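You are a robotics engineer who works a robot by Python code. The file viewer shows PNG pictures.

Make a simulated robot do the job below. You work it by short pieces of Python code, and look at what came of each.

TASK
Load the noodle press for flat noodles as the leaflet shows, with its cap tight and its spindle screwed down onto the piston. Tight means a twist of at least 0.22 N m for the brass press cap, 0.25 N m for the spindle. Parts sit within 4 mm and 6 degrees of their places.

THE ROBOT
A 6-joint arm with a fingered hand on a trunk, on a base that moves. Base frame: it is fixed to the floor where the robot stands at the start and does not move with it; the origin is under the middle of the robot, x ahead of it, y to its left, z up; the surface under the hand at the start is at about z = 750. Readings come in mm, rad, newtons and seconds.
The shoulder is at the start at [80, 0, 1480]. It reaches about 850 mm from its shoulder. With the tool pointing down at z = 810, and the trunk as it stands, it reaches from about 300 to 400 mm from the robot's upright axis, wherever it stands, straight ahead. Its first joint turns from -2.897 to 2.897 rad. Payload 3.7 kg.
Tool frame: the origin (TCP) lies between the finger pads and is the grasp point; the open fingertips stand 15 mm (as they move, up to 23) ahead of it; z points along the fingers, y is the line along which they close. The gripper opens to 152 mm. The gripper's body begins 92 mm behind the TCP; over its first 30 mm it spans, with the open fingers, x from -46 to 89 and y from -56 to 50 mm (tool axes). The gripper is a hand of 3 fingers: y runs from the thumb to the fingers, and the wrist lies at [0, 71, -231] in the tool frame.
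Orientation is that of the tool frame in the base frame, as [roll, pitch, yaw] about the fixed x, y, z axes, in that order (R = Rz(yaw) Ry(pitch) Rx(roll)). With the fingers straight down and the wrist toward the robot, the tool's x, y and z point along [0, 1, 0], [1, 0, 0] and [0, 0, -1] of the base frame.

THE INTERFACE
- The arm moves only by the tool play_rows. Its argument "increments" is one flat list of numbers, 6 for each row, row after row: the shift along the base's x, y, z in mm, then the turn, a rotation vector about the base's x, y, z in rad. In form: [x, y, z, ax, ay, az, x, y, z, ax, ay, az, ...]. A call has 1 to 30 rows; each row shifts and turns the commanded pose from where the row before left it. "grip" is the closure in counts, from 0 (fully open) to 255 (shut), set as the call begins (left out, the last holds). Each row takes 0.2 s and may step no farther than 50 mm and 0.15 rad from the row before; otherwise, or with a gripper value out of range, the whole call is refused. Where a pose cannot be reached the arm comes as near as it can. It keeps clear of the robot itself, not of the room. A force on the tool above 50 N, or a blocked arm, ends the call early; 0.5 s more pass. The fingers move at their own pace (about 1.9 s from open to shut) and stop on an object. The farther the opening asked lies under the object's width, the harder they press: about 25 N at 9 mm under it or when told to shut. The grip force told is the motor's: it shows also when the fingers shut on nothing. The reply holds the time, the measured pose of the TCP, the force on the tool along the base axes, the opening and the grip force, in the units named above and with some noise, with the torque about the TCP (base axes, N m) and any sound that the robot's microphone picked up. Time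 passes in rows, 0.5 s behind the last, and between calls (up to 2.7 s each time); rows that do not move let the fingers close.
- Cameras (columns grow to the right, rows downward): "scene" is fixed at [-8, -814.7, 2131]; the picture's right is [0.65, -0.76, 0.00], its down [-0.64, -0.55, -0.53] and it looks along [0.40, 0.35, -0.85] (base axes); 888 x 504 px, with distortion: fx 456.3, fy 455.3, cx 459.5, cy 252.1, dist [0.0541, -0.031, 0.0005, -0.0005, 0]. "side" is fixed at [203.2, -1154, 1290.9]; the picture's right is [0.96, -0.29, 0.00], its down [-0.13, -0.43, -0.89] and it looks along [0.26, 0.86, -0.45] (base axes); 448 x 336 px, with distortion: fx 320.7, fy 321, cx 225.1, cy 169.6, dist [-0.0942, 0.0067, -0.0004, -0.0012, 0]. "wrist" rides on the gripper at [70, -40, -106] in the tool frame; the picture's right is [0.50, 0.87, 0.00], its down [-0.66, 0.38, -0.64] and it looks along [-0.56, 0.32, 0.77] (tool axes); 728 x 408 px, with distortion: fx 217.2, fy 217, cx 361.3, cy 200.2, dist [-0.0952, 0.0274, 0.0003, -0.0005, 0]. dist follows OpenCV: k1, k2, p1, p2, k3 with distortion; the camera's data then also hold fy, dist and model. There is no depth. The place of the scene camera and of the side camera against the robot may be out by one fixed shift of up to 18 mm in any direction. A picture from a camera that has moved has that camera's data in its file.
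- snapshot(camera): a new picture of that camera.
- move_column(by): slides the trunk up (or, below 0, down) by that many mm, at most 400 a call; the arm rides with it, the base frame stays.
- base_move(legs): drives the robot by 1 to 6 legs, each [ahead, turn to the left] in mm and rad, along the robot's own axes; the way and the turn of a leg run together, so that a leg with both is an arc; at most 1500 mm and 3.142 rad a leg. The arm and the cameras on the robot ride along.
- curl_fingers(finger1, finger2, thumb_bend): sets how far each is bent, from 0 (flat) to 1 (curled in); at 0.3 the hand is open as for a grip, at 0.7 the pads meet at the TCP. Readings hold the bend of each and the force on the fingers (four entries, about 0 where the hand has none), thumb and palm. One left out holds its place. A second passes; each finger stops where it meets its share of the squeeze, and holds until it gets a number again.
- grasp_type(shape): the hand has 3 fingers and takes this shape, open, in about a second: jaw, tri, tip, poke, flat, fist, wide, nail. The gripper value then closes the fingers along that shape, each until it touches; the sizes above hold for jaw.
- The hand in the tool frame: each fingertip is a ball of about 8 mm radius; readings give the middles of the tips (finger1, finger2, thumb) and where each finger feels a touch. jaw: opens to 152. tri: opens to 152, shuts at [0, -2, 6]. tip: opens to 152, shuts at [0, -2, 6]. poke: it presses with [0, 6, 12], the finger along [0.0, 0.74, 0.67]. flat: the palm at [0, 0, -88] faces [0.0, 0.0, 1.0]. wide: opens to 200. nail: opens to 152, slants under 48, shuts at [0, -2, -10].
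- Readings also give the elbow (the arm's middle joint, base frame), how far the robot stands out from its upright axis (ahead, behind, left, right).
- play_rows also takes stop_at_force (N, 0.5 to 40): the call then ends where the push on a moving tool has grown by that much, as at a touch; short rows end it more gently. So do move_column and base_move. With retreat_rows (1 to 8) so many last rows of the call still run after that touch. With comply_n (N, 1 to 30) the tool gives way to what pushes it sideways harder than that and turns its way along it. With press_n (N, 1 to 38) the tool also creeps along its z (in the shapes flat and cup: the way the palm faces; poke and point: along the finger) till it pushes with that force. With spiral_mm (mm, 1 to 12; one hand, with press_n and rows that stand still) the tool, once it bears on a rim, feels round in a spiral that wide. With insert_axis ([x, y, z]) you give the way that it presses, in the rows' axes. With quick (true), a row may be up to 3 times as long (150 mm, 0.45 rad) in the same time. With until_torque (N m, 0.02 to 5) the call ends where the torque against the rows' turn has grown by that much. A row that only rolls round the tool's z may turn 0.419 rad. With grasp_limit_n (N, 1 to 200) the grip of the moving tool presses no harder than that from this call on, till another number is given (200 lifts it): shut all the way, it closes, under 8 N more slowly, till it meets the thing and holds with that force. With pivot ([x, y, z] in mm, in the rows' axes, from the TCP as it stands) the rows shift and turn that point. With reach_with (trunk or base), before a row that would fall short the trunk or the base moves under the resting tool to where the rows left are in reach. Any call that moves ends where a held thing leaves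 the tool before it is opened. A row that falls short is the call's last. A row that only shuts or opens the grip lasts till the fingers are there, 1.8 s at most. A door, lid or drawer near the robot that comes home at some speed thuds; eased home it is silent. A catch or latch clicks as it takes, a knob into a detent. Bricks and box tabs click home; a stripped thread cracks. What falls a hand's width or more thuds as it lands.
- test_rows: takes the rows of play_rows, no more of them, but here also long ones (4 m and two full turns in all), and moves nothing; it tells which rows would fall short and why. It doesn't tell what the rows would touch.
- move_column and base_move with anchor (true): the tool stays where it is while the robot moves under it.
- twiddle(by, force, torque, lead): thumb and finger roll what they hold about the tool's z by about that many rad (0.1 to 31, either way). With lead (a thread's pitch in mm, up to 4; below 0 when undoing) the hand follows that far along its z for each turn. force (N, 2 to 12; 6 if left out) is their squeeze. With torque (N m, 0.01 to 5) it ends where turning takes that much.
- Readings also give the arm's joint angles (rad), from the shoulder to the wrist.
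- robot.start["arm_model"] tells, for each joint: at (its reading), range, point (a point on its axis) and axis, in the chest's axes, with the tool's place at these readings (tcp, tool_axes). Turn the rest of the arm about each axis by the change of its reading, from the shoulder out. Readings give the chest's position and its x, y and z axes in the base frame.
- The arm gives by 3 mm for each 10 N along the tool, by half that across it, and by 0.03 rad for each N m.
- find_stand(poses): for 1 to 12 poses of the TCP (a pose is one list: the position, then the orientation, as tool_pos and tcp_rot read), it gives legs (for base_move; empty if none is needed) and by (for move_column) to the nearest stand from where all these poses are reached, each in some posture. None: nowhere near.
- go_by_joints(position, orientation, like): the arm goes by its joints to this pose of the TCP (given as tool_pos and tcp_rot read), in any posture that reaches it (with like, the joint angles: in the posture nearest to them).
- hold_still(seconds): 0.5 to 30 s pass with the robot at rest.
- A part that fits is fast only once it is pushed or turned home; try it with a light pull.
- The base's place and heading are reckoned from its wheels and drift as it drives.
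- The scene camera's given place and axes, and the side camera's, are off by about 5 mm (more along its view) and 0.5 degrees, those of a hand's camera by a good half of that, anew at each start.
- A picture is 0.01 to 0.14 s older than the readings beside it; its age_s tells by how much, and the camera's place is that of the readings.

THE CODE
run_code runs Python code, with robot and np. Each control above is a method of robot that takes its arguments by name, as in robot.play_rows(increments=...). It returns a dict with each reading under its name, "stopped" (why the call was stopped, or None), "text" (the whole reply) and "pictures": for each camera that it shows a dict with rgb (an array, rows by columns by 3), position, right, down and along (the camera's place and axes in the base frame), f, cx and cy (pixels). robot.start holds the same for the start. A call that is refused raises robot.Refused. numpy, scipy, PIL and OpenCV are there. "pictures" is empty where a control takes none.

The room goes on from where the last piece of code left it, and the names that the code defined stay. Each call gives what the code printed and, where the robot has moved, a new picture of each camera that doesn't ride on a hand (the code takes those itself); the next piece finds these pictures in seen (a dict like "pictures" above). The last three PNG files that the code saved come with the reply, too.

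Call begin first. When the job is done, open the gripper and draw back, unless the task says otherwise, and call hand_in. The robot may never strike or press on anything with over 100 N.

Request:
begin()

```text
The code runs in /workdir/runs/start0.
t: 0.0
tool_pos: [271.3, -420.6, 989.5]
tcp_rot: [3.141, 0.001, 1.57]
ft_force: [0.0, 0.8, 0.2]
ft_torque: [0.0, -0.01, -0.01]
width: 151.8
finger_force: 0.0
shape: jaw
bend: [0.3, 0.3, 0.3]
finger forces: [0.1, 0.0, 0.2, 0.0, 0.0, 0.0]
fingertips: [[73.3, 41.4, 6.1], [-73.4, 41.8, 5.8], [0.7, -84.5, 5.9]]
joint angles: [1.012, 0.637, 0.0, 1.049, -0.648, -2.011, -1.199]
elbow: [202.7, -197.7, 1226.5]
trunk travel left (down, up): [-840.0, 0.0]
robot x, y, heading: [3.0, 1.7, -0.001]
stands out: [401.0, 268.0, 304.0, 506.0]
chest position: [1.2, -0.2, 1479.2]
chest axes: [[1.0, 0.0, 0.0], [0.0, 1.0, 0.0001], [0.0, -0.0001, 1.0]]
at 0 s; pictures: scene, side
```

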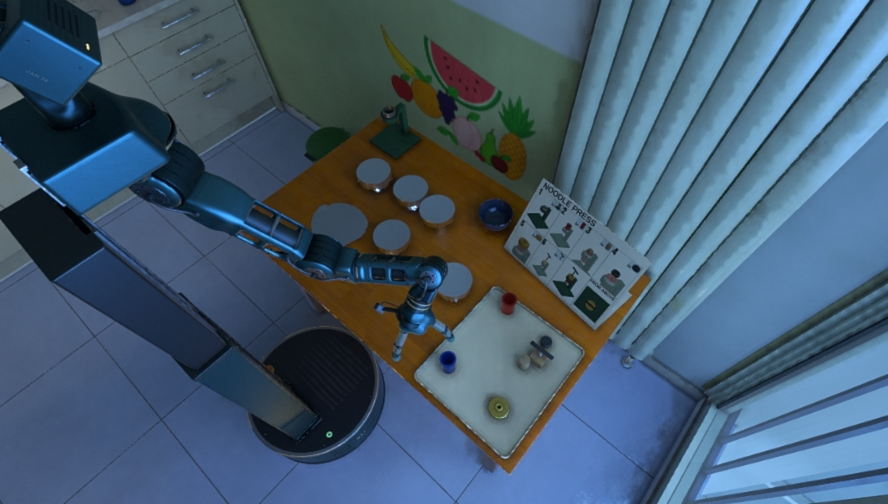

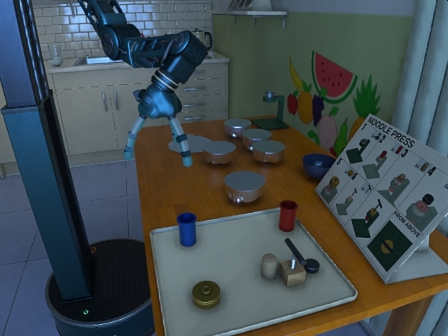

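```python
from PIL import Image
import cv2, json
print(robot.start.keys())
print(robot.start['arm_model'])
def save(rgb,name,box=None,s=1,gam=0.7):
    a=np.array(rgb)
    if box: a=a[box[1]:box[3],box[0]:box[2]]
    a=(255*(a/255.)**gam).astype(np.uint8)
    if s!=1: a=cv2.resize(a,None,fx=s,fy=s,interpolation=cv2.INTER_CUBIC)
    Image.fromarray(a).save(name)
P=robot.start['pictures']
print({k:{kk:vv for kk,vv in v.items() if kk!='rgb'} for k,v in P.items()})
save(P['scene']['rgb'],'a.png',(490,165,670,340),6)
save(P['scene']['rgb'],'b.png',(290,90,600,470),3)
r=robot.snapshot(camera='wrist')
w=r['pictures']['wrist']
print({kk:vv for kk,vv in w.items() if kk!='rgb'})
save(w['rgb'],'c.png',None,2)
```

```text
dict_keys(['stopped', 'text', 't', 'tool_pos', 'tcp_rot', 'ft_force', 'ft_torque', 'width', 'finger_force', 'shape', 'bend', 'finger forces', 'fingertips', 'joint angles', 'elbow', 'trunk travel left (down, up)', 'robot x, y, heading', 'stands out', 'chest position', 'chest axes', 'pictures', 'arm_model'])
{'at': [1.01299, 0.63722, 0.0, 1.04824, -0.64699, -2.0101, -1.19887], 'range': [[-2.86234, 2.86234], [-1.15192, 2.16421], [0.0, 0.0], [0.03491, 2.56563], [-2.86234, 2.86234], [-2.00713, 0.95993], [-3.00197, 3.00197]], 'point': [[80.0, 0.2, 98.3], [80.0, 0.2, 0.1], [112.2, -51.5, -82.2], [202.4, -196.0, -253.4], [248.6, -270.0, -278.6], [342.1, -420.0, -258.2], [297.2, -420.0, -311.9]], 'axis': [[0.0, -0.0001, -1.0], [-0.8484, -0.5294, 0.0001], [0.0, 0.0, 0.0], [-0.8484, -0.5294, 0.0001], [0.5259, -0.8428, 0.1146], [-0.7135, -0.3638, 0.5988], [-0.6427, -0.0006, -0.7661]], 'slides': [False, False, False, False, False, False, False], 'tcp': [271.5, -420.1, -488.8], 'tool_axes': [[-0.0007, 1.0, -0.0002], [1.0, 0.0007, 0.0001], [0.0001, -0.0002, -1.0]]}
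{'scene': {'position': array([  -8. , -814.7, 2131. ]), 'right': array([ 0.6516, -0.7585,  0.    ]), 'down': array([-0.6429, -0.5523, -0.5307]), 'along': array([ 0.4025,  0.3458, -0.8476]), 'f': 456.3, 'cx': 459.5, 'cy': 252.1, 'fy': 455.3, 'dist': array([ 0.0541, -0.031 ,  0.0005, -0.0005,  0.    ]), 'model': 'radial', 'age_s': 0.104}, 'wrist': {'position': array([ 231.3, -351. , 1097.7]), 'right': array([ 8.652e-01,  5.014e-01, -5.000e-04]), 'down': array([ 0.3841, -0.662 ,  0.6436]), 'along': array([ 0.3225, -0.557 , -0.7653]), 'f': 217.2, 'cx': 361.3, 'cy': 200.2, 'fy': 217.0, 'dist': array([-0.0952,  0.0274,  0.0003, -0.0005,  0.    ]), 'model': 'radial', 'age_s': 0.046}, 'side': {'position': array([  203.2, -1154. ,  1290.9]), 'right': array([ 0.9579, -0.2871,  0.    ]), 'down': array([-0.1284, -0.4285, -0.8944]), 'along': array([ 0.2568,  0.8567, -0.4474]), 'f': 320.7, 'cx': 225.1, 'cy': 169.6, 'fy': 321.0, 'dist': array([-0.0942,  0.0067, -0.0004, -0.0012,  0.    ]), 'model': 'radial', 'age_s': 0.058}}
{'position': array([ 231.3, -351. , 1097.7]), 'right': array([ 8.652e-01,  5.014e-01, -5.000e-04]), 'down': array([ 0.3841, -0.662 ,  0.6436]), 'along': array([ 0.3225, -0.557 , -0.7653]), 'f': 217.2, 'cx': 361.3, 'cy': 200.2, 'fy': 217.0, 'dist': array([-0.0952,  0.0274,  0.0003, -0.0005,  0.    ]), 'model': 'radial', 'age_s': 0.046}
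at 0 s; pictures: a.png, b.png, c.png
```

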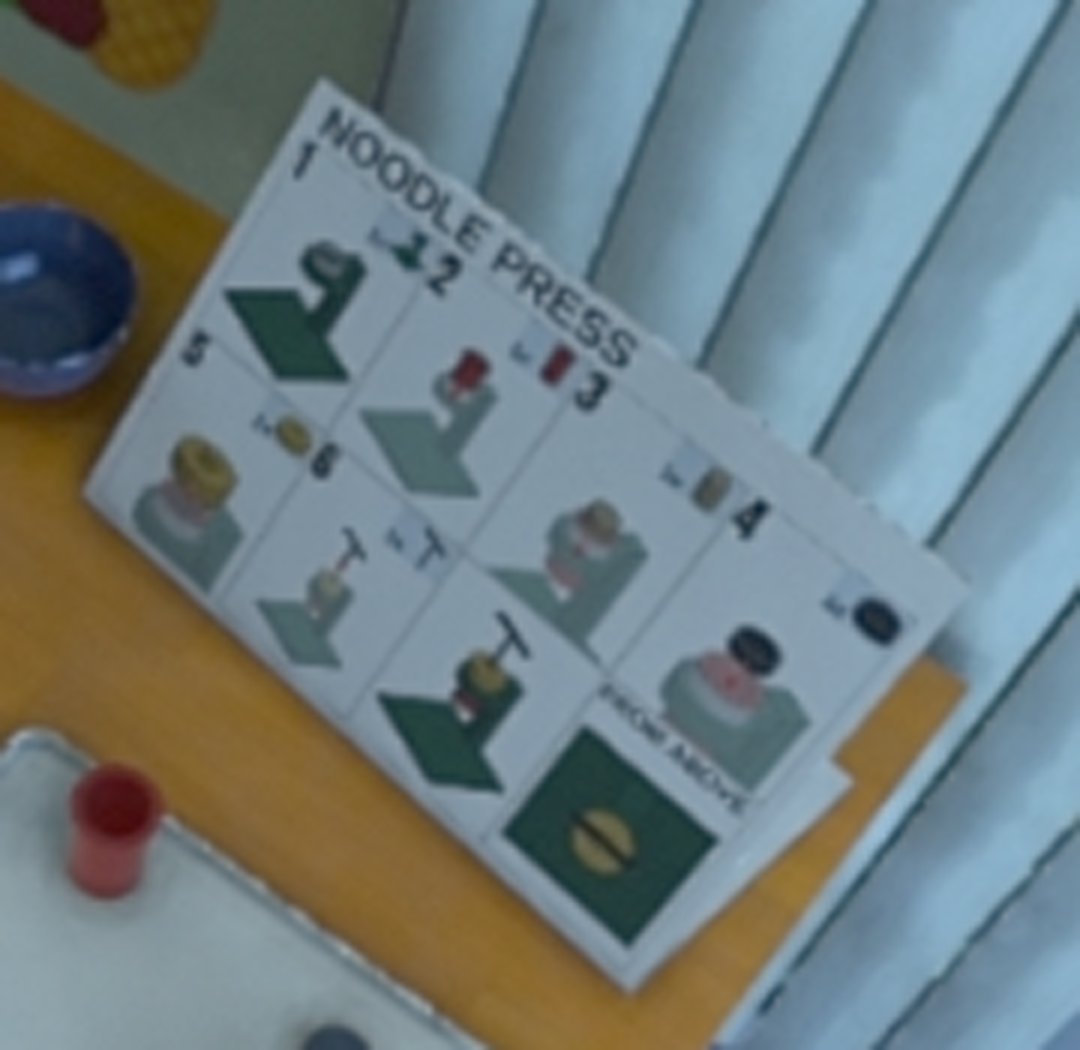

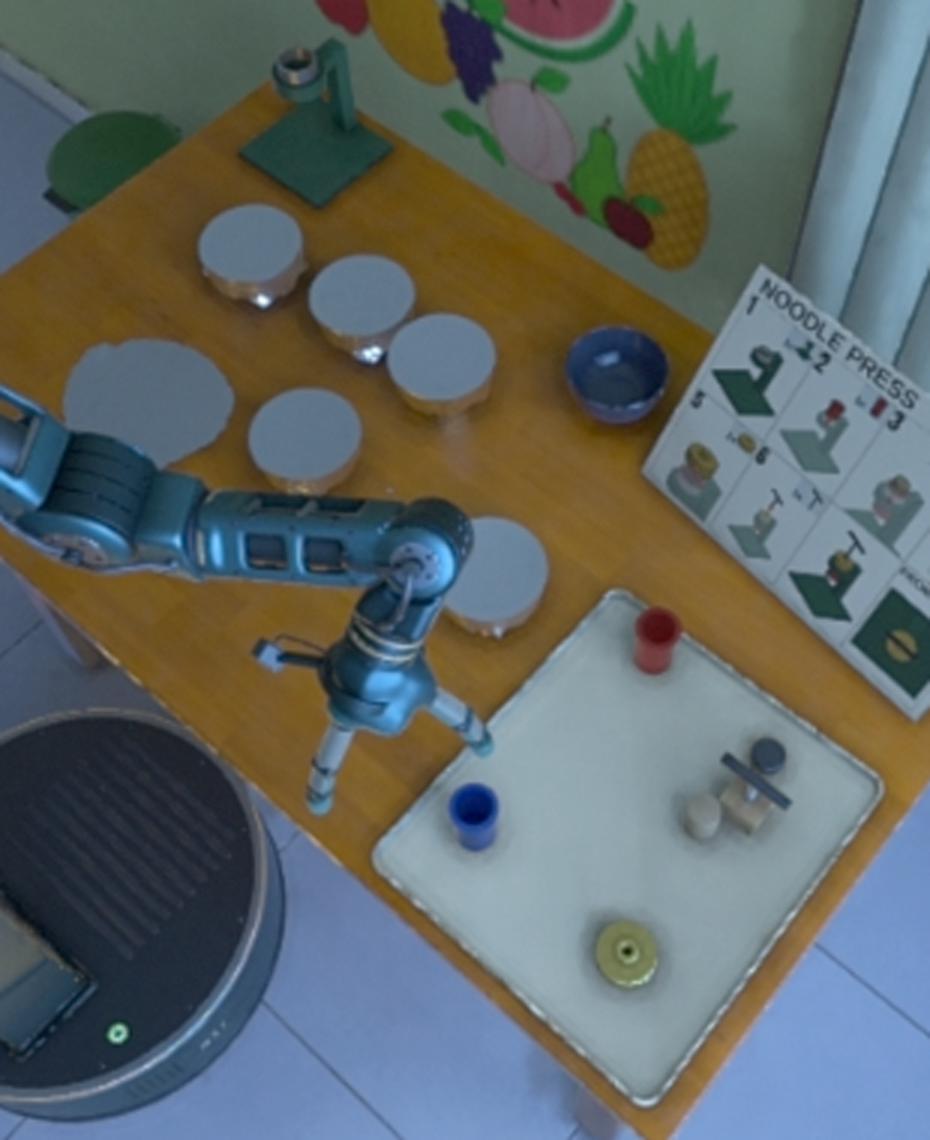

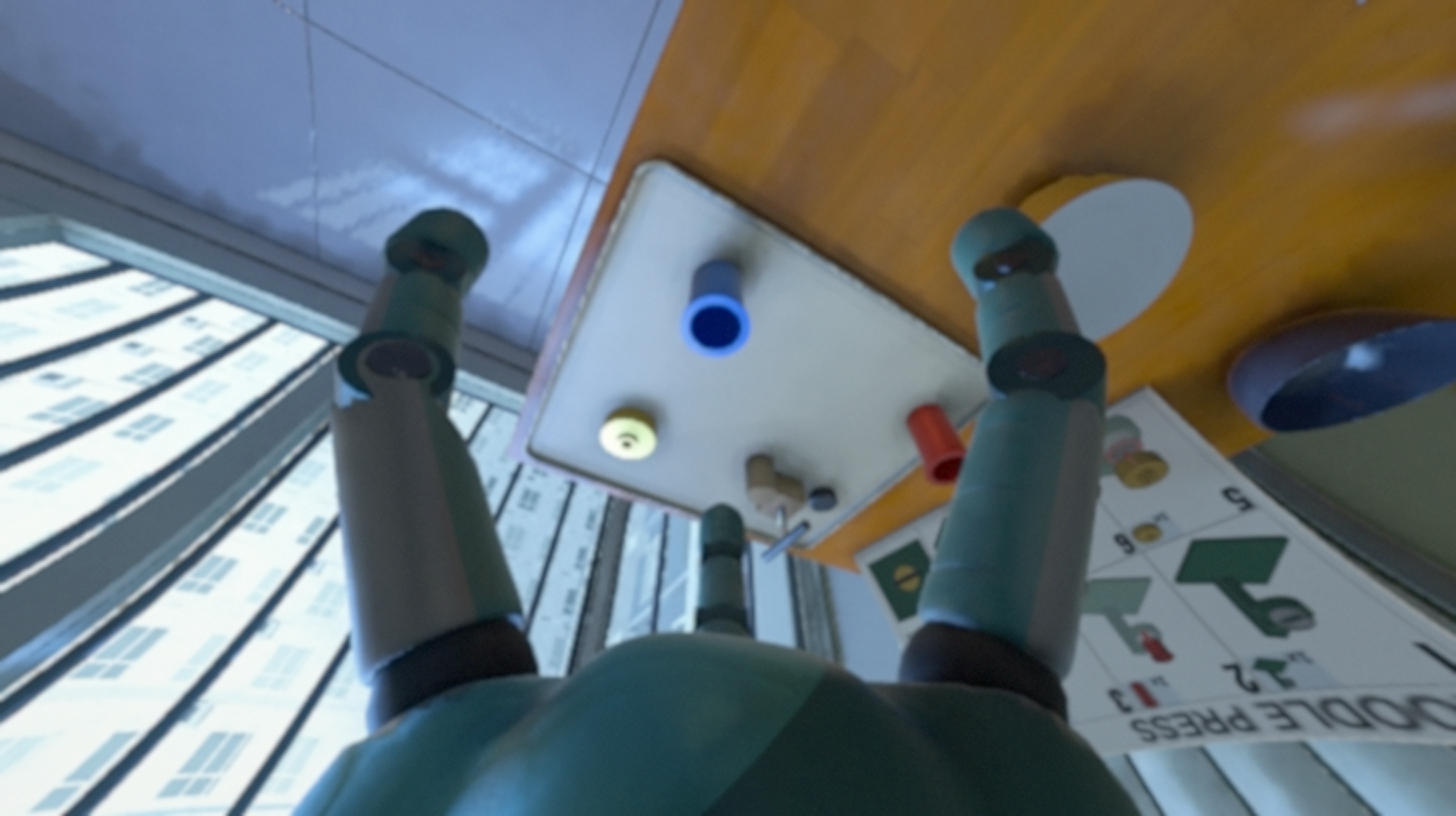

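```python
from scipy.spatial.transform import Rotation as Rot
import time
np.set_printoptions(precision=3,suppress=True,linewidth=160)
def Kmat(c): return np.array([[c['f'],0,c['cx']],[0,c.get('fy',c['f']),c['cy']],[0,0,1.]])
def camR(c): return np.array([c['right'],c['down'],c['along']],float)
def ray(c,uv):
    p=cv2.undistortPointsIter(np.array([[uv]],float),Kmat(c),np.array(c['dist'],float),None,None,(3,100,1e-9))[0,0]
    d=camR(c).T@np.array([p[0],p[1],1]); return np.array(c['position'],float),d/np.linalg.norm(d)
def onz(c,uv,z):
    o,d=ray(c,uv); return o+d*(z-o[2])/d[2]
def proj(c,X):
    X=np.atleast_2d(np.array(X,float)); Q=(X-c['position'])@camR(c).T
    return cv2.projectPoints(Q.reshape(-1,1,3),np.zeros(3),np.zeros(3),Kmat(c),np.array(c['dist'],float))[0].reshape(-1,2)
def tri(obs):
    A=np.zeros((3,3));b=np.zeros(3);rs=[]
    for c,uv in obs:
        o,d=ray(c,uv);M=np.eye(3)-np.outer(d,d);A+=M;b+=M@o;rs.append((o,M))
    X=np.linalg.solve(A,b)
    return X,[round(float(np.linalg.norm(M@(X-o))),1) for o,M in rs]
S0,D0,W0=P['scene'],P['side'],w
print('blue top',tri([(S0,(448,358)),(D0,(186.5,217)),(W0,(358,163))]))
print('red top',tri([(S0,(509,299)),(D0,(289,205)),(W0,(472,232))]))
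print('cap',tri([(S0,(499,407)),(D0,(206.5,288)),(W0,(314,220))]))
print('piston',tri([(S0,(546,341.5)),(D0,(312,263)),(W0,(411,250))]))
print('dough',tri([(S0,(524,361)),(D0,(269,258)),(W0,(381,240))]))
print('T',tri([(S0,(542,350)),(D0,(294,251)),(W0,(393,271))]))
print('stand ring',tri([(S0,(388.5,112)),(D0,(269,94))]))
for n,uv in dict(t1=(511,473),t2=(651,277),t3=(380,117),t4=(263,202),st1=(370,140),st2=(396,158),st3=(421,139),l1=(504,248),l2=(595,330)).items(): print(n,onz(S0,uv,750))
print('leaf top l',tri([(S0,(543.5,178)),(D0,(371,114))]))
save(D0['rgb'],'a.png',(140,180,380,336),5)
save(D0['rgb'],'b.png',(300,100,448,290),6)
save(S0['rgb'],'c.png',(355,90,435,170),10)
```

```text
blue top (array([ 306.105, -493.176,  826.524]), [5.6, 5.4, 2.5])
red top (array([ 577.005, -513.634,  823.455]), [4.7, 3.2, 2.5])
cap (array([ 307.593, -686.802,  775.036]), [5.0, 4.7, 2.6])
piston (array([ 563.289, -675.179,  764.084]), [4.8, 3.9, 1.7])
dough (array([ 458.864, -659.085,  789.57 ]), [8.2, 6.1, 4.6])
T (array([ 504.792, -688.634,  831.384]), [4.9, 7.3, 3.7])
stand ring (array([871.395, 304.051, 918.224]), [2.5, 2.5])
t1 [ 201.303 -819.361  750.   ]
t2 [ 998.944 -814.561  750.   ]
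t3 [950.045 464.608 750.   ]
t4 [332.597 461.001 750.   ]
st1 [825.147 396.141 750.   ]
st2 [823.695 241.856 750.   ]
st3 [969.45 238.71 750.  ]
l1 [ 765.088 -361.103  750.   ]
l2 [ 707.047 -773.651  750.   ]
leaf top l (array([ 911.272, -378.221, 1010.914]), [2.1, 2.1])
at 0 s; pictures: a.png, b.png, c.png
```

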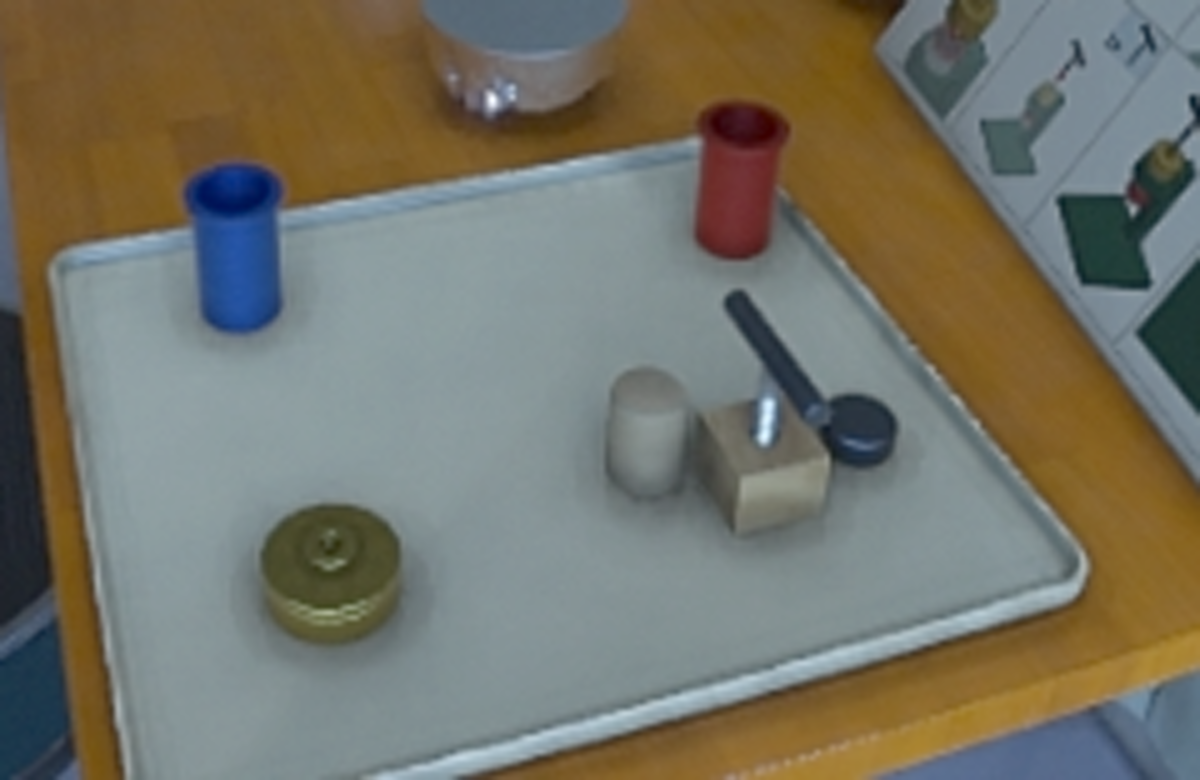

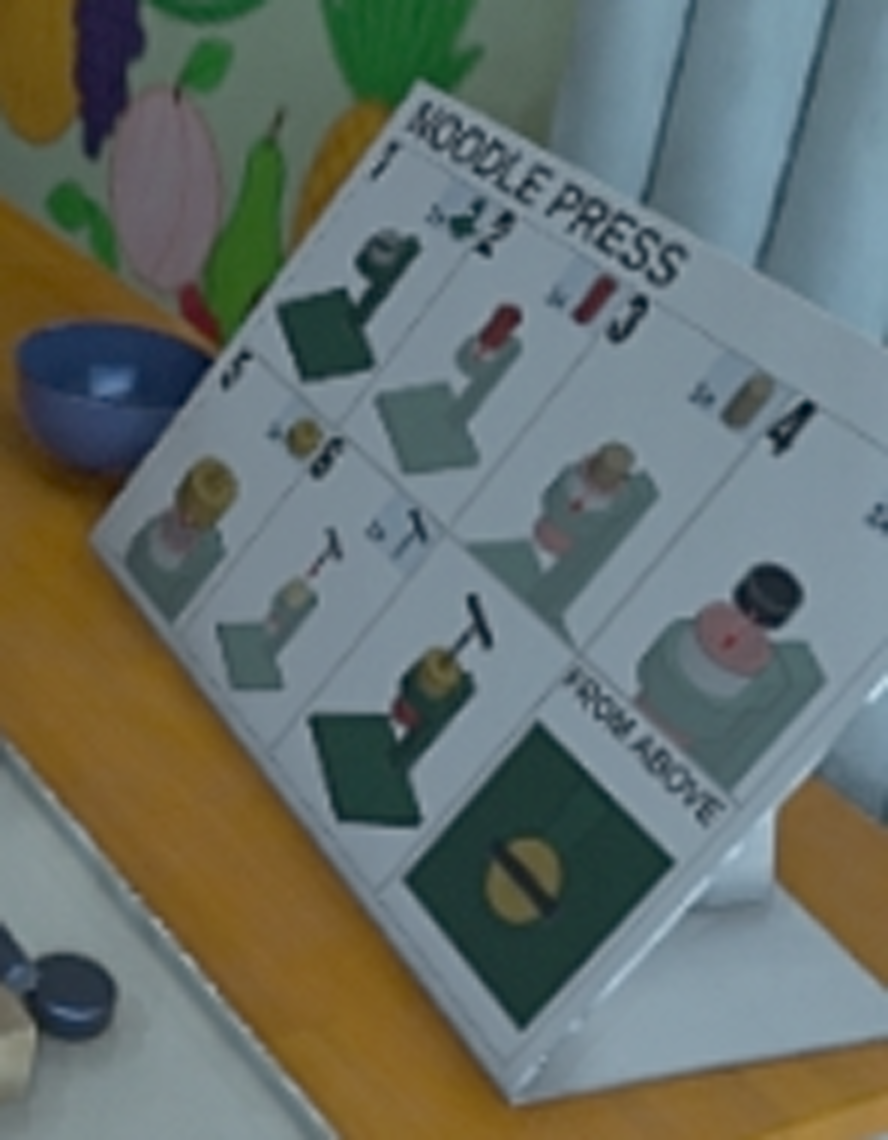

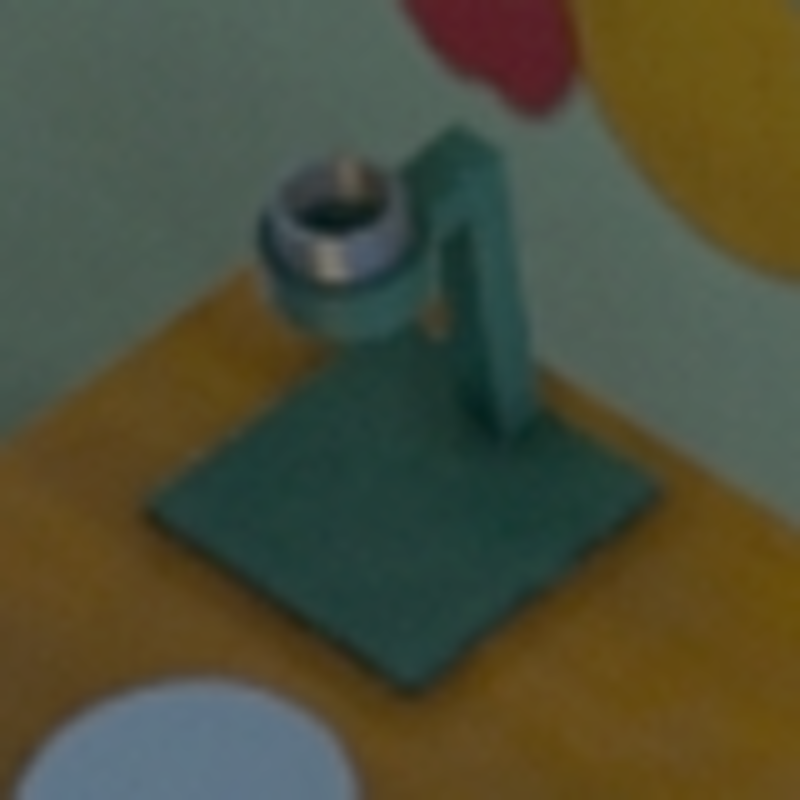

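```python
AM=robot.start['arm_model']
q0=np.array(AM['at']);PT=np.array(AM['point']);AX=np.array(AM['axis']);RNG=np.array(AM['range'])
T0=np.eye(4);T0[:3,:3]=np.array(AM['tool_axes']).T;T0[:3,3]=AM['tcp']
IDX=[0,1,3,4,5,6]
def rodr(a,t):
    a=a/np.linalg.norm(a);K=np.array([[0,-a[2],a[1]],[a[2],0,-a[0]],[-a[1],a[0],0]]);return np.eye(3)+np.sin(t)*K+(1-np.cos(t))*K@K
def fk(q,full=False):
    R=np.eye(3);p=np.zeros(3);pts=[];axs=[]
    for i in IDX:
        pts.append(R@PT[i]+p);axs.append(R@AX[i]/np.linalg.norm(AX[i]))
        Ri=rodr(AX[i],q[i]-q0[i]);pi=PT[i]-Ri@PT[i]
        p=R@pi+p;R=R@Ri
    Rt=R@T0[:3,:3];pt=R@T0[:3,3]+p
    return (pt,Rt,np.array(pts),np.array(axs)) if full else (pt,Rt)
def ik(p,R,q,it=60):
    q=np.array(q,float).copy()
    for k in range(it):
        pt,Rt,pts,axs=fk(q,True)
        e=np.r_[(p-pt)/300,Rot.from_matrix(R@Rt.T).as_rotvec()]
        if np.linalg.norm(e)<1e-4: break
        J=np.r_[np.cross(axs,pt-pts).T/300,axs.T]
        dq=J.T@np.linalg.solve(J@J.T+1e-3*np.eye(6),e)
        m=np.abs(dq).max()
        if m>0.4:dq*=0.4/m
        q[IDX]+=dq;q=np.clip(q,RNG[:,0],RNG[:,1])
    return q,np.linalg.norm(e)
def Rdown(yaw): return Rot.from_euler('xyz',[np.pi,0,yaw]).as_matrix()
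print(fk(np.array(robot.start['joint angles'])))
print(fk(np.zeros(7),True))
for z in (0,150,250,300): print(z,[onz(S0,uv,z) for uv in [(315,395),(383,385),(250,410),(296,440),(320,418),(330,434)]])
print('col', tri([(S0,(320,418)),(D0,(90,283))]), tri([(S0,(330,434)),(D0,(86,312))]))
print('bin',onz(S0,(327,143),300),onz(S0,(327,143),400))
for uv in [(283,108),(150,205),(225,160),(490,470),(312,305)]: print(uv,onz(S0,uv,0))
save(S0['rgb'],'a.png',(0,0,450,504),2.4)
```

```text
(array([ 271.682, -419.887, -488.645]), array([[-0.001,  1.   , -0.001],
       [ 1.   ,  0.001, -0.   ],
       [-0.   , -0.001, -1.   ]]))
(array([ 173.997,    0.08 , -824.974]), array([[ 0.   ,  0.766,  0.643],
       [ 1.   ,  0.   , -0.   ],
       [-0.   ,  0.643, -0.766]]), array([[  80.   ,    0.2  ,   98.3  ],
       [  79.992,    0.195,    0.1  ],
       [ 115.007,    0.149, -341.239],
       [  79.984,    0.157, -425.018],
       [  79.96 ,    0.055, -602.946],
       [  79.971,    0.164, -672.944]]), array([[ 0., -0., -1.],
       [ 0., -1.,  0.],
       [ 0., -1.,  0.],
       [ 0., -0., -1.],
       [-0., -1.,  0.],
       [ 0., -0., -1.]]))
0 [array([-11.089,  52.408,   0.   ]), array([ 220.68 , -150.962,    0.   ]), array([-239.404,  221.262,    0.   ]), array([-186.925,  -35.226,    0.   ]), array([-61.459, -43.191,   0.   ]), array([ -76.612, -128.4  ,    0.   ])]
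150 [array([-10.871,  -8.627, 150.   ]), array([ 204.584, -197.682,  150.   ]), array([-223.116,  148.342,  150.   ]), array([-174.331,  -90.093,  150.   ]), array([-57.696, -97.497, 150.   ]), array([ -71.782, -176.708,  150.   ])]
250 [array([-10.726, -49.317, 250.   ]), array([ 193.853, -228.829,  250.   ]), array([-212.257,   99.728,  250.   ]), array([-165.934, -126.67 ,  250.   ]), array([ -55.187, -133.701,  250.   ]), array([ -68.562, -208.914,  250.   ])]
300 [array([-10.654, -69.663, 300.   ]), array([ 188.487, -244.402,  300.   ]), array([-206.828,   75.421,  300.   ]), array([-161.736, -144.959,  300.   ]), array([ -53.933, -151.803,  300.   ]), array([ -66.952, -225.017,  300.   ])]
col (array([ -46.23 , -175.75 ,  372.273]), [6.3, 6.3]) (array([ -70.901, -216.873,  270.657]), [3.3, 3.3])
bin [925.362 951.943 300.   ] [874.386 855.458 400.   ]
(283, 108) [1100.969 1714.083    0.   ]
(150, 205) [  83.905 1620.463    0.   ]
(225, 160) [ 568.488 1600.594    0.   ]
(490, 470) [ 266.303 -748.319    0.   ]
(312, 305) [271.113 417.856   0.   ]
at 0 s; pictures: a.png
```

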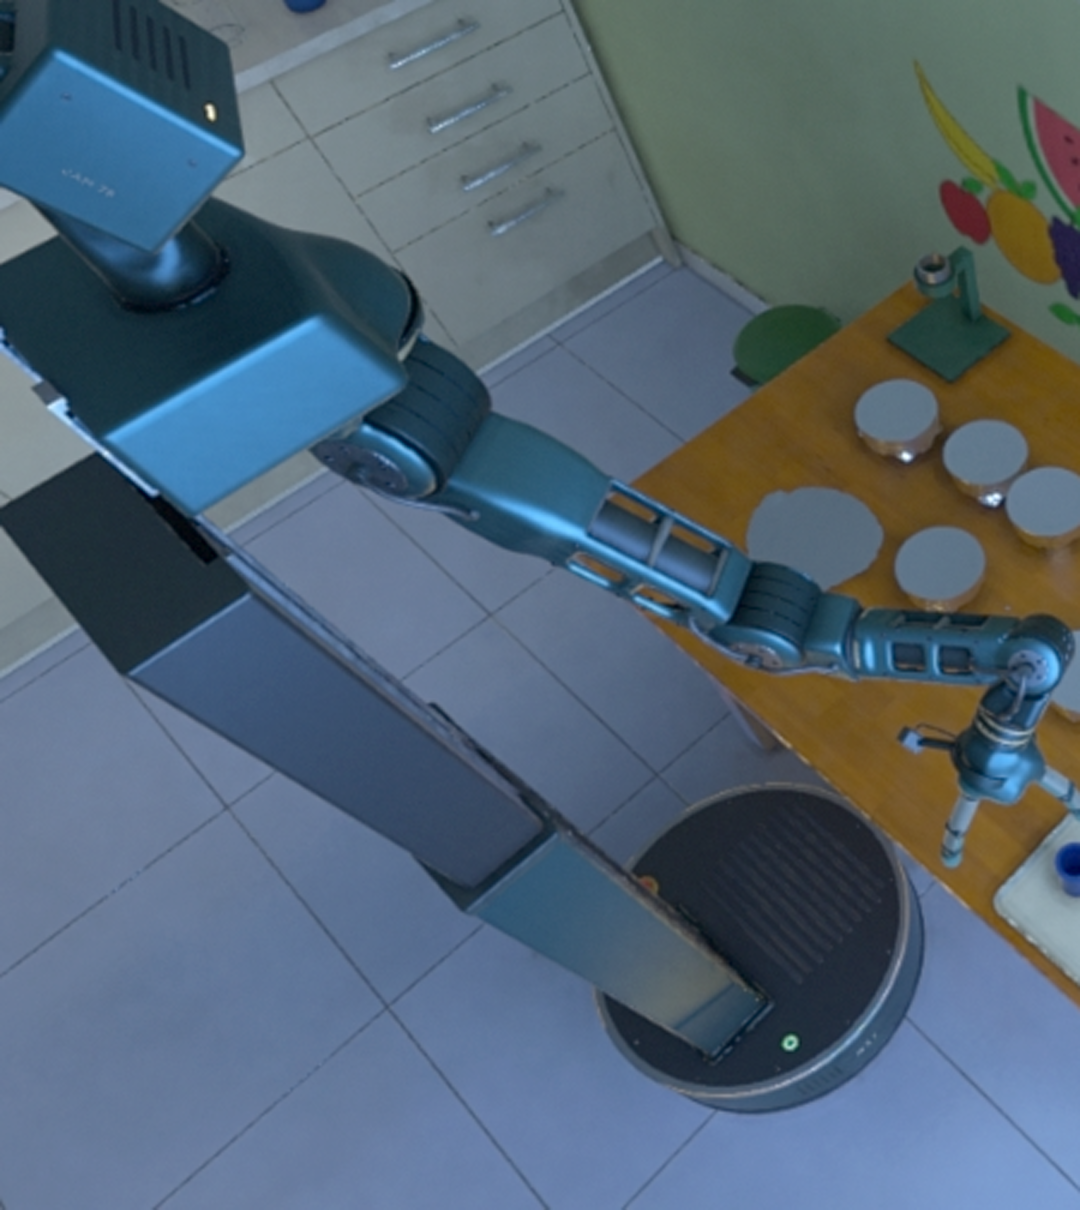

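```python
def ik_all(p,R):
    # analytic-ish: spherical wrist; try seeds
    sols=[]
    w_=p+R@ (T0[:3,:3].T@(PT[5]-T0[:3,3]))
    a=-np.arctan2(w_[1],w_[0]-80)
    for j5 in (-2.3,-0.8,0.8,2.3):
        for j6 in (-1.2,0.6):
            for j7 in (-2,0,2):
                q,e=ik(p,R,[a,0.6,0,1.1,j5,j6,j7],30)
                if e<1e-3 and not any(np.abs(q-s).max()<0.05 for s in sols): sols.append(q)
    return sols
print(T0[:3,:3].T@(PT[5]-T0[:3,3]))
def sweep(p,yaw0,qs,step):
    q=qs.copy();y=yaw0
    for k in range(80):
        q2,e=ik(p,Rdown(y+step),q,20)
        if e>1e-3: break
        q=q2;y+=step
    return y
t0=time.time()
for d in (250,350,450,500,550,600,650):
    s=''
    for h in (-200,-300,-400,-500,-600):
        p=np.array([80+d,0,h]);out=[]
        for y0 in (np.pi/2,-np.pi/2):
            q,e=ik(p,Rdown(y0),[0,0.6,0,1.3,0,-1.2,0 if y0<0 else 3.0],80)
            if e>1e-3: q,e=ik(p,Rdown(y0),[0,0.6,0,1.3,0,-1.2,0 if y0>0 else 3.0],80)
            if e<1e-3: out.append((round(np.degrees(sweep(p,y0,q,-0.1))),round(np.degrees(sweep(p,y0,q,0.1)))))
        print(d,h,out)
print(time.time()-t0)
```

```text
[   0.004   70.623 -230.593]
250 -200 []
250 -300 []
250 -400 []
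250 -500 []
250 -600 []
350 -200 []
350 -300 []
350 -400 []
350 -500 []
350 -600 []
450 -200 []
450 -300 []
450 -400 []
450 -500 []
450 -600 []
500 -200 []
500 -300 []
500 -400 []
500 -500 []
500 -600 []
550 -200 []
550 -300 []
550 -400 []
550 -500 []
550 -600 []
600 -200 []
600 -300 []
600 -400 []
600 -500 []
600 -600 []
650 -200 []
650 -300 []
650 -400 []
650 -500 []
650 -600 []
8.224546432495117
at 0 s; pictures: none, as the robot has not moved
```

```python
_,R00,_,_=fk(np.zeros(7),True)
WT=np.array([0,70.623,-230.593])
e1=np.array([35.0,-341.3]);e2=np.array([-35.0,-261.7])
L1=np.linalg.norm(e1);L2=np.linalg.norm(e2)
a1=np.arctan2(e1[0],-e1[1]);a2=np.arctan2(e2[0],-e2[1])
def wrap(a): return (a+np.pi)%(2*np.pi)-np.pi
def Rz(t): return np.array([[np.cos(t),-np.sin(t),0],[np.sin(t),np.cos(t),0],[0,0,1]])
def Ry(t): return np.array([[np.cos(t),0,np.sin(t)],[0,1,0],[-np.sin(t),0,np.cos(t)]])
def ikc(p,R,lim=True):
    w_=p+R@WT-np.array([80,0,0]);r=np.hypot(w_[0],w_[1]);D=np.linalg.norm(w_)
    c=(D*D-L1*L1-L2*L2)/(2*L1*L2)
    if abs(c)>1: return []
    g=np.arccos(c);j4=g+a1-a2
    b=np.arctan2(r,-w_[2])-np.arctan2(L2*np.sin(g),L1+L2*np.cos(g));j2=b-a1
    j1=-np.arctan2(w_[1],w_[0])
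    M=(Rz(-j1)@Ry(-(j2+j4))).T@R@R00.T  # = Rz(-j5)Ry(-j6)Rz(-j7)
    out=[]
    for s in (1,-1):
        th=s*np.arccos(np.clip(M[2,2],-1,1))
        A=np.arctan2(s*M[1,2],s*M[0,2]);C=np.arctan2(s*M[2,1],-s*M[2,0])
        q=np.array([j1,j2,0,j4,-A,-th,-C])
        if not lim or (np.all(q>=RNG[:,0]-1e-9) and np.all(q<=RNG[:,1]+1e-9)): out.append(q)
    return out
pt,Rt=fk(np.array([0.5,0.6,0,1.0,-0.6,-1.5,-1]));print(ikc(pt,Rt))
print('yaw -180..175 step 5 (tool yaw relative to arm direction); a: j6<0, b: j6>0')
for h in (-250,-350,-450,-550):
  for d in (250,350,450,500,550,600,650):
    s=''
    for y in range(-180,180,5):
        so=ikc(np.array([80+d,0,h]),Rdown(np.radians(y)))
        k=set(q[5]<0 for q in so)
        s+='.' if not k else 'B' if len(k)==2 else 'a' if True in k else 'b'
    print(h,d,s)
```

```text
[array([ 0.5  ,  0.6  ,  0.   ,  1.001, -0.6  , -1.501, -1.   ])]
yaw -180..175 step 5 (tool yaw relative to arm direction); a: j6<0, b: j6>0
-250 250 ........................................................................
-250 350 ........................................................................
-250 450 ........................................................................
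-250 500 .......aaaaaaaaa.....aaaaaaaaa..........................................
-250 550 ...aaaaaaaaaaaaa.....aaaaaaaaaaaaa......................................
-250 600 aaaaaaaaaaaaaaaaa...aaaaaaaaaaaaaaaaa...................................
-250 650 .........aaaaaaaa...aaaaaaaa............................................
-350 250 ........................................................................
-350 350 ..........aaaaaa.....aaaaaa.............................................
-350 450 ....aaaaaaaaaaaa.....aaaaaaaaaaaa.......................................
-350 500 ..aaaaaaaaaaaaaaa...aaaaaaaaaaaaaaa.....................................
-350 550 aaaaaaaaaaaaaaaaa...aaaaaaaaaaaaaaaaaaaa.............................aaa
-350 600 ..aaaaaaaaaaaaaaa...aaaaaaaaaaaaaaa.....................................
-350 650 ...........aaaaaa...aaaaaa..............................................
-450 250 ....aaaaaaaaaaaaa...aaaaaaaaaaaaa.......................................
-450 350 ..aaaaaaaaaaaaaaa...aaaaaaaaaaaaaaa.....................................
-450 450 aaaaaaaaaaaaaaaaa...aaaaaaaaaaaaaaaaaa.................................a
-450 500 aaaaaaaaaaaaaaaaa...aaaaaaaaaaaaaaaaaaaaaa.........................aaaaa
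-450 550 aaaaaaaaaaaaaaaaa...aaaaaaaaaaaaaaaaaa.................................a
-450 600 .......aaaaaaaaaa...aaaaaaaaaa..........................................
-450 650 ........................................................................
-550 250 aaaaaaaaaaaaaaaaa...aaaaaaaaaaaaaaaaaa.................................a
-550 350 aaaaaaaaaaaaaaaaa...aaaaaaaaaaaaaaaaaaaa.............................aaa
-550 450 aaaaaaaaaaaaaaaaa...aaaaaaaaaaaaaaaaaaaaaaaaaaaaaa.........aaaaaaaaaaaaa
-550 500 aaaaaaaaaaaaaaaaa...aaaaaaaaaaaaaaaaaa.................................a
-550 550 .......aaaBBBBBaaa.aaaBBBBBaaa..........................................
-550 600 ........................................................................
-550 650 ........................................................................
at 0 s; pictures: none, as the robot has not moved
```

```python
ST=dict(robot.start)
LOG=[]
def upd(r):
    for k,v in r.items():
        if k not in('pictures',): ST[k]=v
    LOG.append({k:v for k,v in r.items() if k!='pictures'})
    return r
def pos(): return np.array(ST['tool_pos'],float)
def rot(): return Rot.from_euler('xyz',ST['tcp_rot']).as_matrix()
def yaw(): R=rot(); return np.arctan2(R[1,0],R[0,0])
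def show(r=None,keys=('t','tool_pos','tcp_rot','ft_force','ft_torque','width','finger_force','joint angles','robot x, y, heading','stopped')):
    r=r or ST
    print(' | '.join(f"{k}={r.get(k)}" for k in keys))
    for l in r.get('text','').split('\n'):
        if any(s in l.lower() for s in ('sound','heard','click','thud','short','crack','left the','slid')): print('   !!',l)
def rows_to(p,R=None,step=40,astep=0.12,p0=None,R0=None):
    p0=pos() if p0 is None else p0;R0=rot() if R0 is None else R0
    dp=np.array(p,float)-p0
    rv=np.zeros(3) if R is None else Rot.from_matrix(R@R0.T).as_rotvec()
    n=int(max(1,np.ceil(np.linalg.norm(dp)/step),np.ceil(np.linalg.norm(rv)/astep)))
    return [list(np.r_[dp/n,rv/n]) for _ in range(n)]
def play(rows,**kw):
    r=None
    for i in range(0,len(rows),30):
        r=upd(robot.play_rows(increments=[float(x) for row in rows[i:i+30] for x in row],**kw))
        if r['stopped']: break
    return r
def chestT():
    A=np.array(ST['chest axes'],float).T;return np.array(ST['chest position'],float),A
def check(p,R,verbose=True):
    c,A=chestT();return ikc(A.T@(np.array(p)-c),A.T@R)
def pathok(rows):
    p=pos();R=rot();qp=np.array(ST['joint angles'])
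    for i,row in enumerate(rows):
        p=p+row[:3];R=Rot.from_rotvec(row[3:]).as_matrix()@R
        c,A=chestT();so=ikc(A.T@(p-c),A.T@R,False)
        if not so: return f'row {i}: out of reach'
        q=min(so,key=lambda s:np.abs(s-qp).max())
        if np.abs(q-qp).max()>1.0: return f'row {i}: jump {q} from {qp}'
        if np.any(q<RNG[:,0]-0.02) or np.any(q>RNG[:,1]+0.02): return f'row {i}: limit {q}'
        qp=q
    return None
def mv(p,R=None,step=40,astep=0.12,force=False,quiet=False,**kw):
    rows=rows_to(p,R,step,astep)
    bad=pathok(rows)
    if bad and not force: raise Exception('path: '+bad)
    r=play(rows,**kw)
    if not quiet or r['stopped']: show(r)
    return r
def snap(cam='wrist'):
    r=robot.snapshot(camera=cam);c=dict(r['pictures'][cam]);c['tp']=np.array(r.get('tool_pos',ST['tool_pos']));c['tr']=np.array(r.get('tcp_rot',ST['tcp_rot']));return c
r=robot.snapshot(camera='wrist');print(r.keys())
r=mv([330,-330,1040],Rdown(np.radians(170)))
print(r['text'])
```

```text
dict_keys(['stopped', 'text', 'taken', 'pictures'])
t=2.9 | tool_pos=[330.1, -328.8, 1042.2] | tcp_rot=[-3.139, -0.004, 2.968] | ft_force=[-0.3, -0.3, 0.0] | ft_torque=[0.01, 0.0, 0.01] | width=151.8 | finger_force=0.1 | joint angles=[0.775, 0.281, 0.0, 1.855, -0.567, -1.676, -2.37] | robot x, y, heading=[3.0, 1.7, -0.001] | stopped=None
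t: 2.9
tool_pos: [330.1, -328.8, 1042.2]
tcp_rot: [-3.139, -0.004, 2.968]
ft_force: [-0.3, -0.3, 0.0]
ft_torque: [0.01, 0.0, 0.01]
width: 151.8
finger_force: 0.1
shape: jaw
bend: [0.3, 0.3, 0.3]
finger forces: [0.0, 0.1, 0.0, 0.0, 0.1, 0.0]
fingertips: [[73.3, 41.4, 6.1], [-73.4, 41.8, 5.8], [0.7, -84.5, 5.9]]
joint angles: [0.775, 0.281, 0.0, 1.855, -0.567, -1.676, -2.37]
elbow: [171.6, -91.2, 1162.1]
joints allow a turn about the tool's z of: [0.698, -0.698]
trunk travel left (down, up): [-840.0, 0.0]
robot x, y, heading: [3.0, 1.7, -0.001]
stands out: [420.0, 268.0, 304.0, 421.0]
chest position: [1.2, 0.2, 1479.2]
chest axes: [[1.0, 0.0, 0.0], [0.0, 1.0, -0.0001], [0.0, 0.0001, 1.0]]
at 3 s; pictures: scene, side
```

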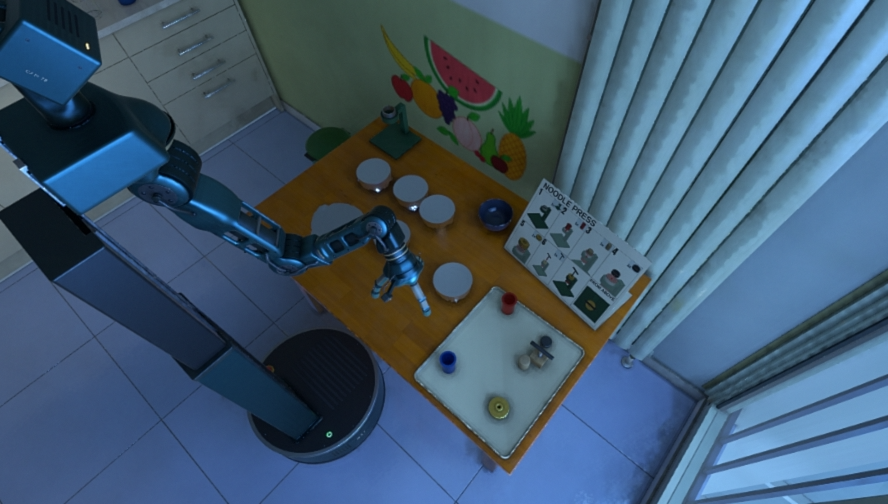

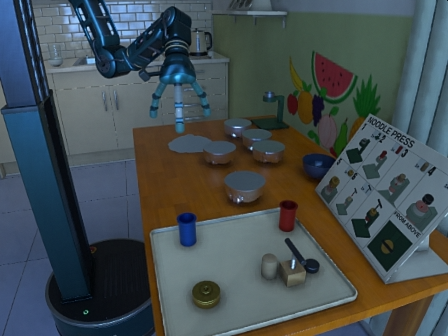

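```python
def bpose(): return np.array(ST['robot x, y, heading'],float)
def drive(x,y,h=None,rev=False,**kw):
    b=bpose();dx,dy=x-b[0],y-b[1];d=np.hypot(dx,dy);legs=[];hh=b[2]
    if d>3:
        a=np.arctan2(dy,dx)+(np.pi if rev else 0)
        t=wrap(a-hh)
        if abs(t)>0.004: legs.append([0,float(t)])
        legs.append([float(-d if rev else d),0]);hh=a
    if h is not None and abs(wrap(h-hh))>0.004: legs.append([0,float(wrap(h-hh))])
    if not legs: return
    r=upd(robot.base_move(legs=legs,**kw));show(r,('t','tool_pos','robot x, y, heading','stopped'));return r
mv([450,-150,1060],Rdown(np.radians(205)))
mv([470,0,1060],Rdown(np.radians(225)))
r=drive(60,-380,np.radians(-30))
print(r['text'])
```

```text
t=4.7 | tool_pos=[451.4, -148.3, 1058.9] | tcp_rot=[3.141, -0.002, -2.704] | ft_force=[-0.7, 1.3, -0.6] | ft_torque=[-0.04, 0.01, -0.02] | width=151.8 | finger_force=0.0 | joint angles=[0.243, 0.264, 0.0, 1.955, -0.531, -1.714, -2.466] | robot x, y, heading=[3.0, 1.7, -0.001] | stopped=None
t=6.0 | tool_pos=[467.5, 0.3, 1059.0] | tcp_rot=[-3.141, 0.007, -2.358] | ft_force=[-0.2, -0.4, 0.5] | ft_torque=[-0.05, -0.03, 0.0] | width=151.8 | finger_force=0.1 | joint angles=[-0.143, 0.234, 0.0, 2.002, -0.546, -1.74, -2.443] | robot x, y, heading=[3.0, 1.7, -0.001] | stopped=None
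t=14.3 | tool_pos=[498.4, -595.3, 1059.1] | robot x, y, heading=[79.6, -374.3, -0.474] | stopped=None
t: 14.3
tool_pos: [498.4, -595.3, 1059.1]
tcp_rot: [3.141, 0.007, -2.836]
ft_force: [0.2, -0.7, -0.1]
ft_torque: [0.0, -0.02, 0.01]
width: 151.8
finger_force: 0.0
shape: jaw
bend: [0.3, 0.3, 0.3]
finger forces: [0.0, 0.1, 0.1, 0.0, 0.0, 0.1]
fingertips: [[73.3, 41.4, 6.1], [-73.4, 41.8, 5.8], [0.7, -84.5, 5.9]]
joint angles: [-0.14, 0.234, 0.0, 2.004, -0.545, -1.738, -2.443]
elbow: [261.4, -454.7, 1153.9]
trunk travel left (down, up): [-840.0, 0.0]
robot x, y, heading: [79.6, -374.3, -0.474]
stands out: [541.0, 268.0, 304.0, 304.0]
chest position: [82.8, -378.3, 1480.2]
chest axes: [[0.8886, -0.4587, -0.0001], [0.4587, 0.8886, 0.0003], [-0.0001, -0.0003, 1.0]]
at 14 s; pictures: scene, side
```

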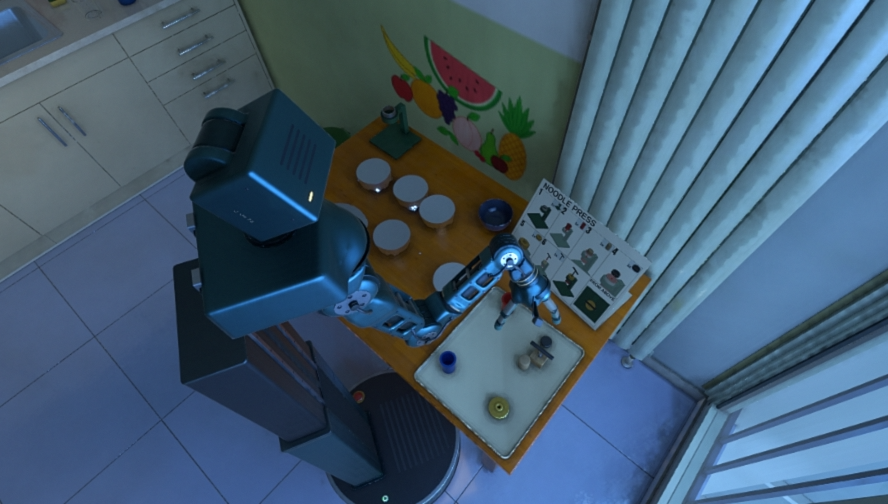

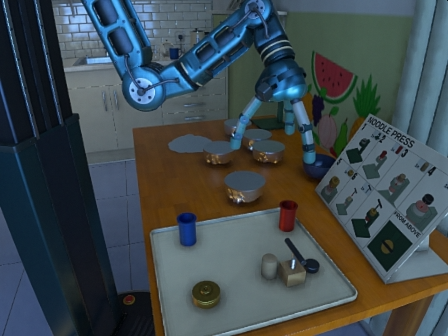

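```python
CAMT=np.array([70,-40,-106.])
R=Rot.from_rotvec([0,-np.radians(25),0]).as_matrix()@Rdown(np.radians(150))
campos=np.array([560,-560,1075.])
p=campos-R@CAMT
print(p,[p+R@np.array(f) for f in ST['fingertips']],check(p,R))
mv(p,R)
c=snap();save(c['rgb'],'a.png',None,2.2)
LEAF=c
```

```text
[ 677.866 -560.359 1013.004] [array([ 641.672, -487.856,  989.396]), array([ 756.869, -560.859, 1043.444]), array([ 641.518, -633.188,  989.545])] [array([-0.295,  0.535,  0.   ,  1.292, -0.575, -1.653, -1.195])]
t=16.5 | tool_pos=[677.6, -560.2, 1010.5] | tcp_rot=[2.916, 0.373, 2.576] | ft_force=[0.1, 0.7, -0.2] | ft_torque=[-0.01, 0.05, -0.01] | width=151.8 | finger_force=0.0 | joint angles=[-0.298, 0.536, 0.0, 1.29, -0.576, -1.655, -1.196] | robot x, y, heading=[79.6, -374.3, -0.474] | stopped=None
at 16 s; pictures: scene, side, a.png
```

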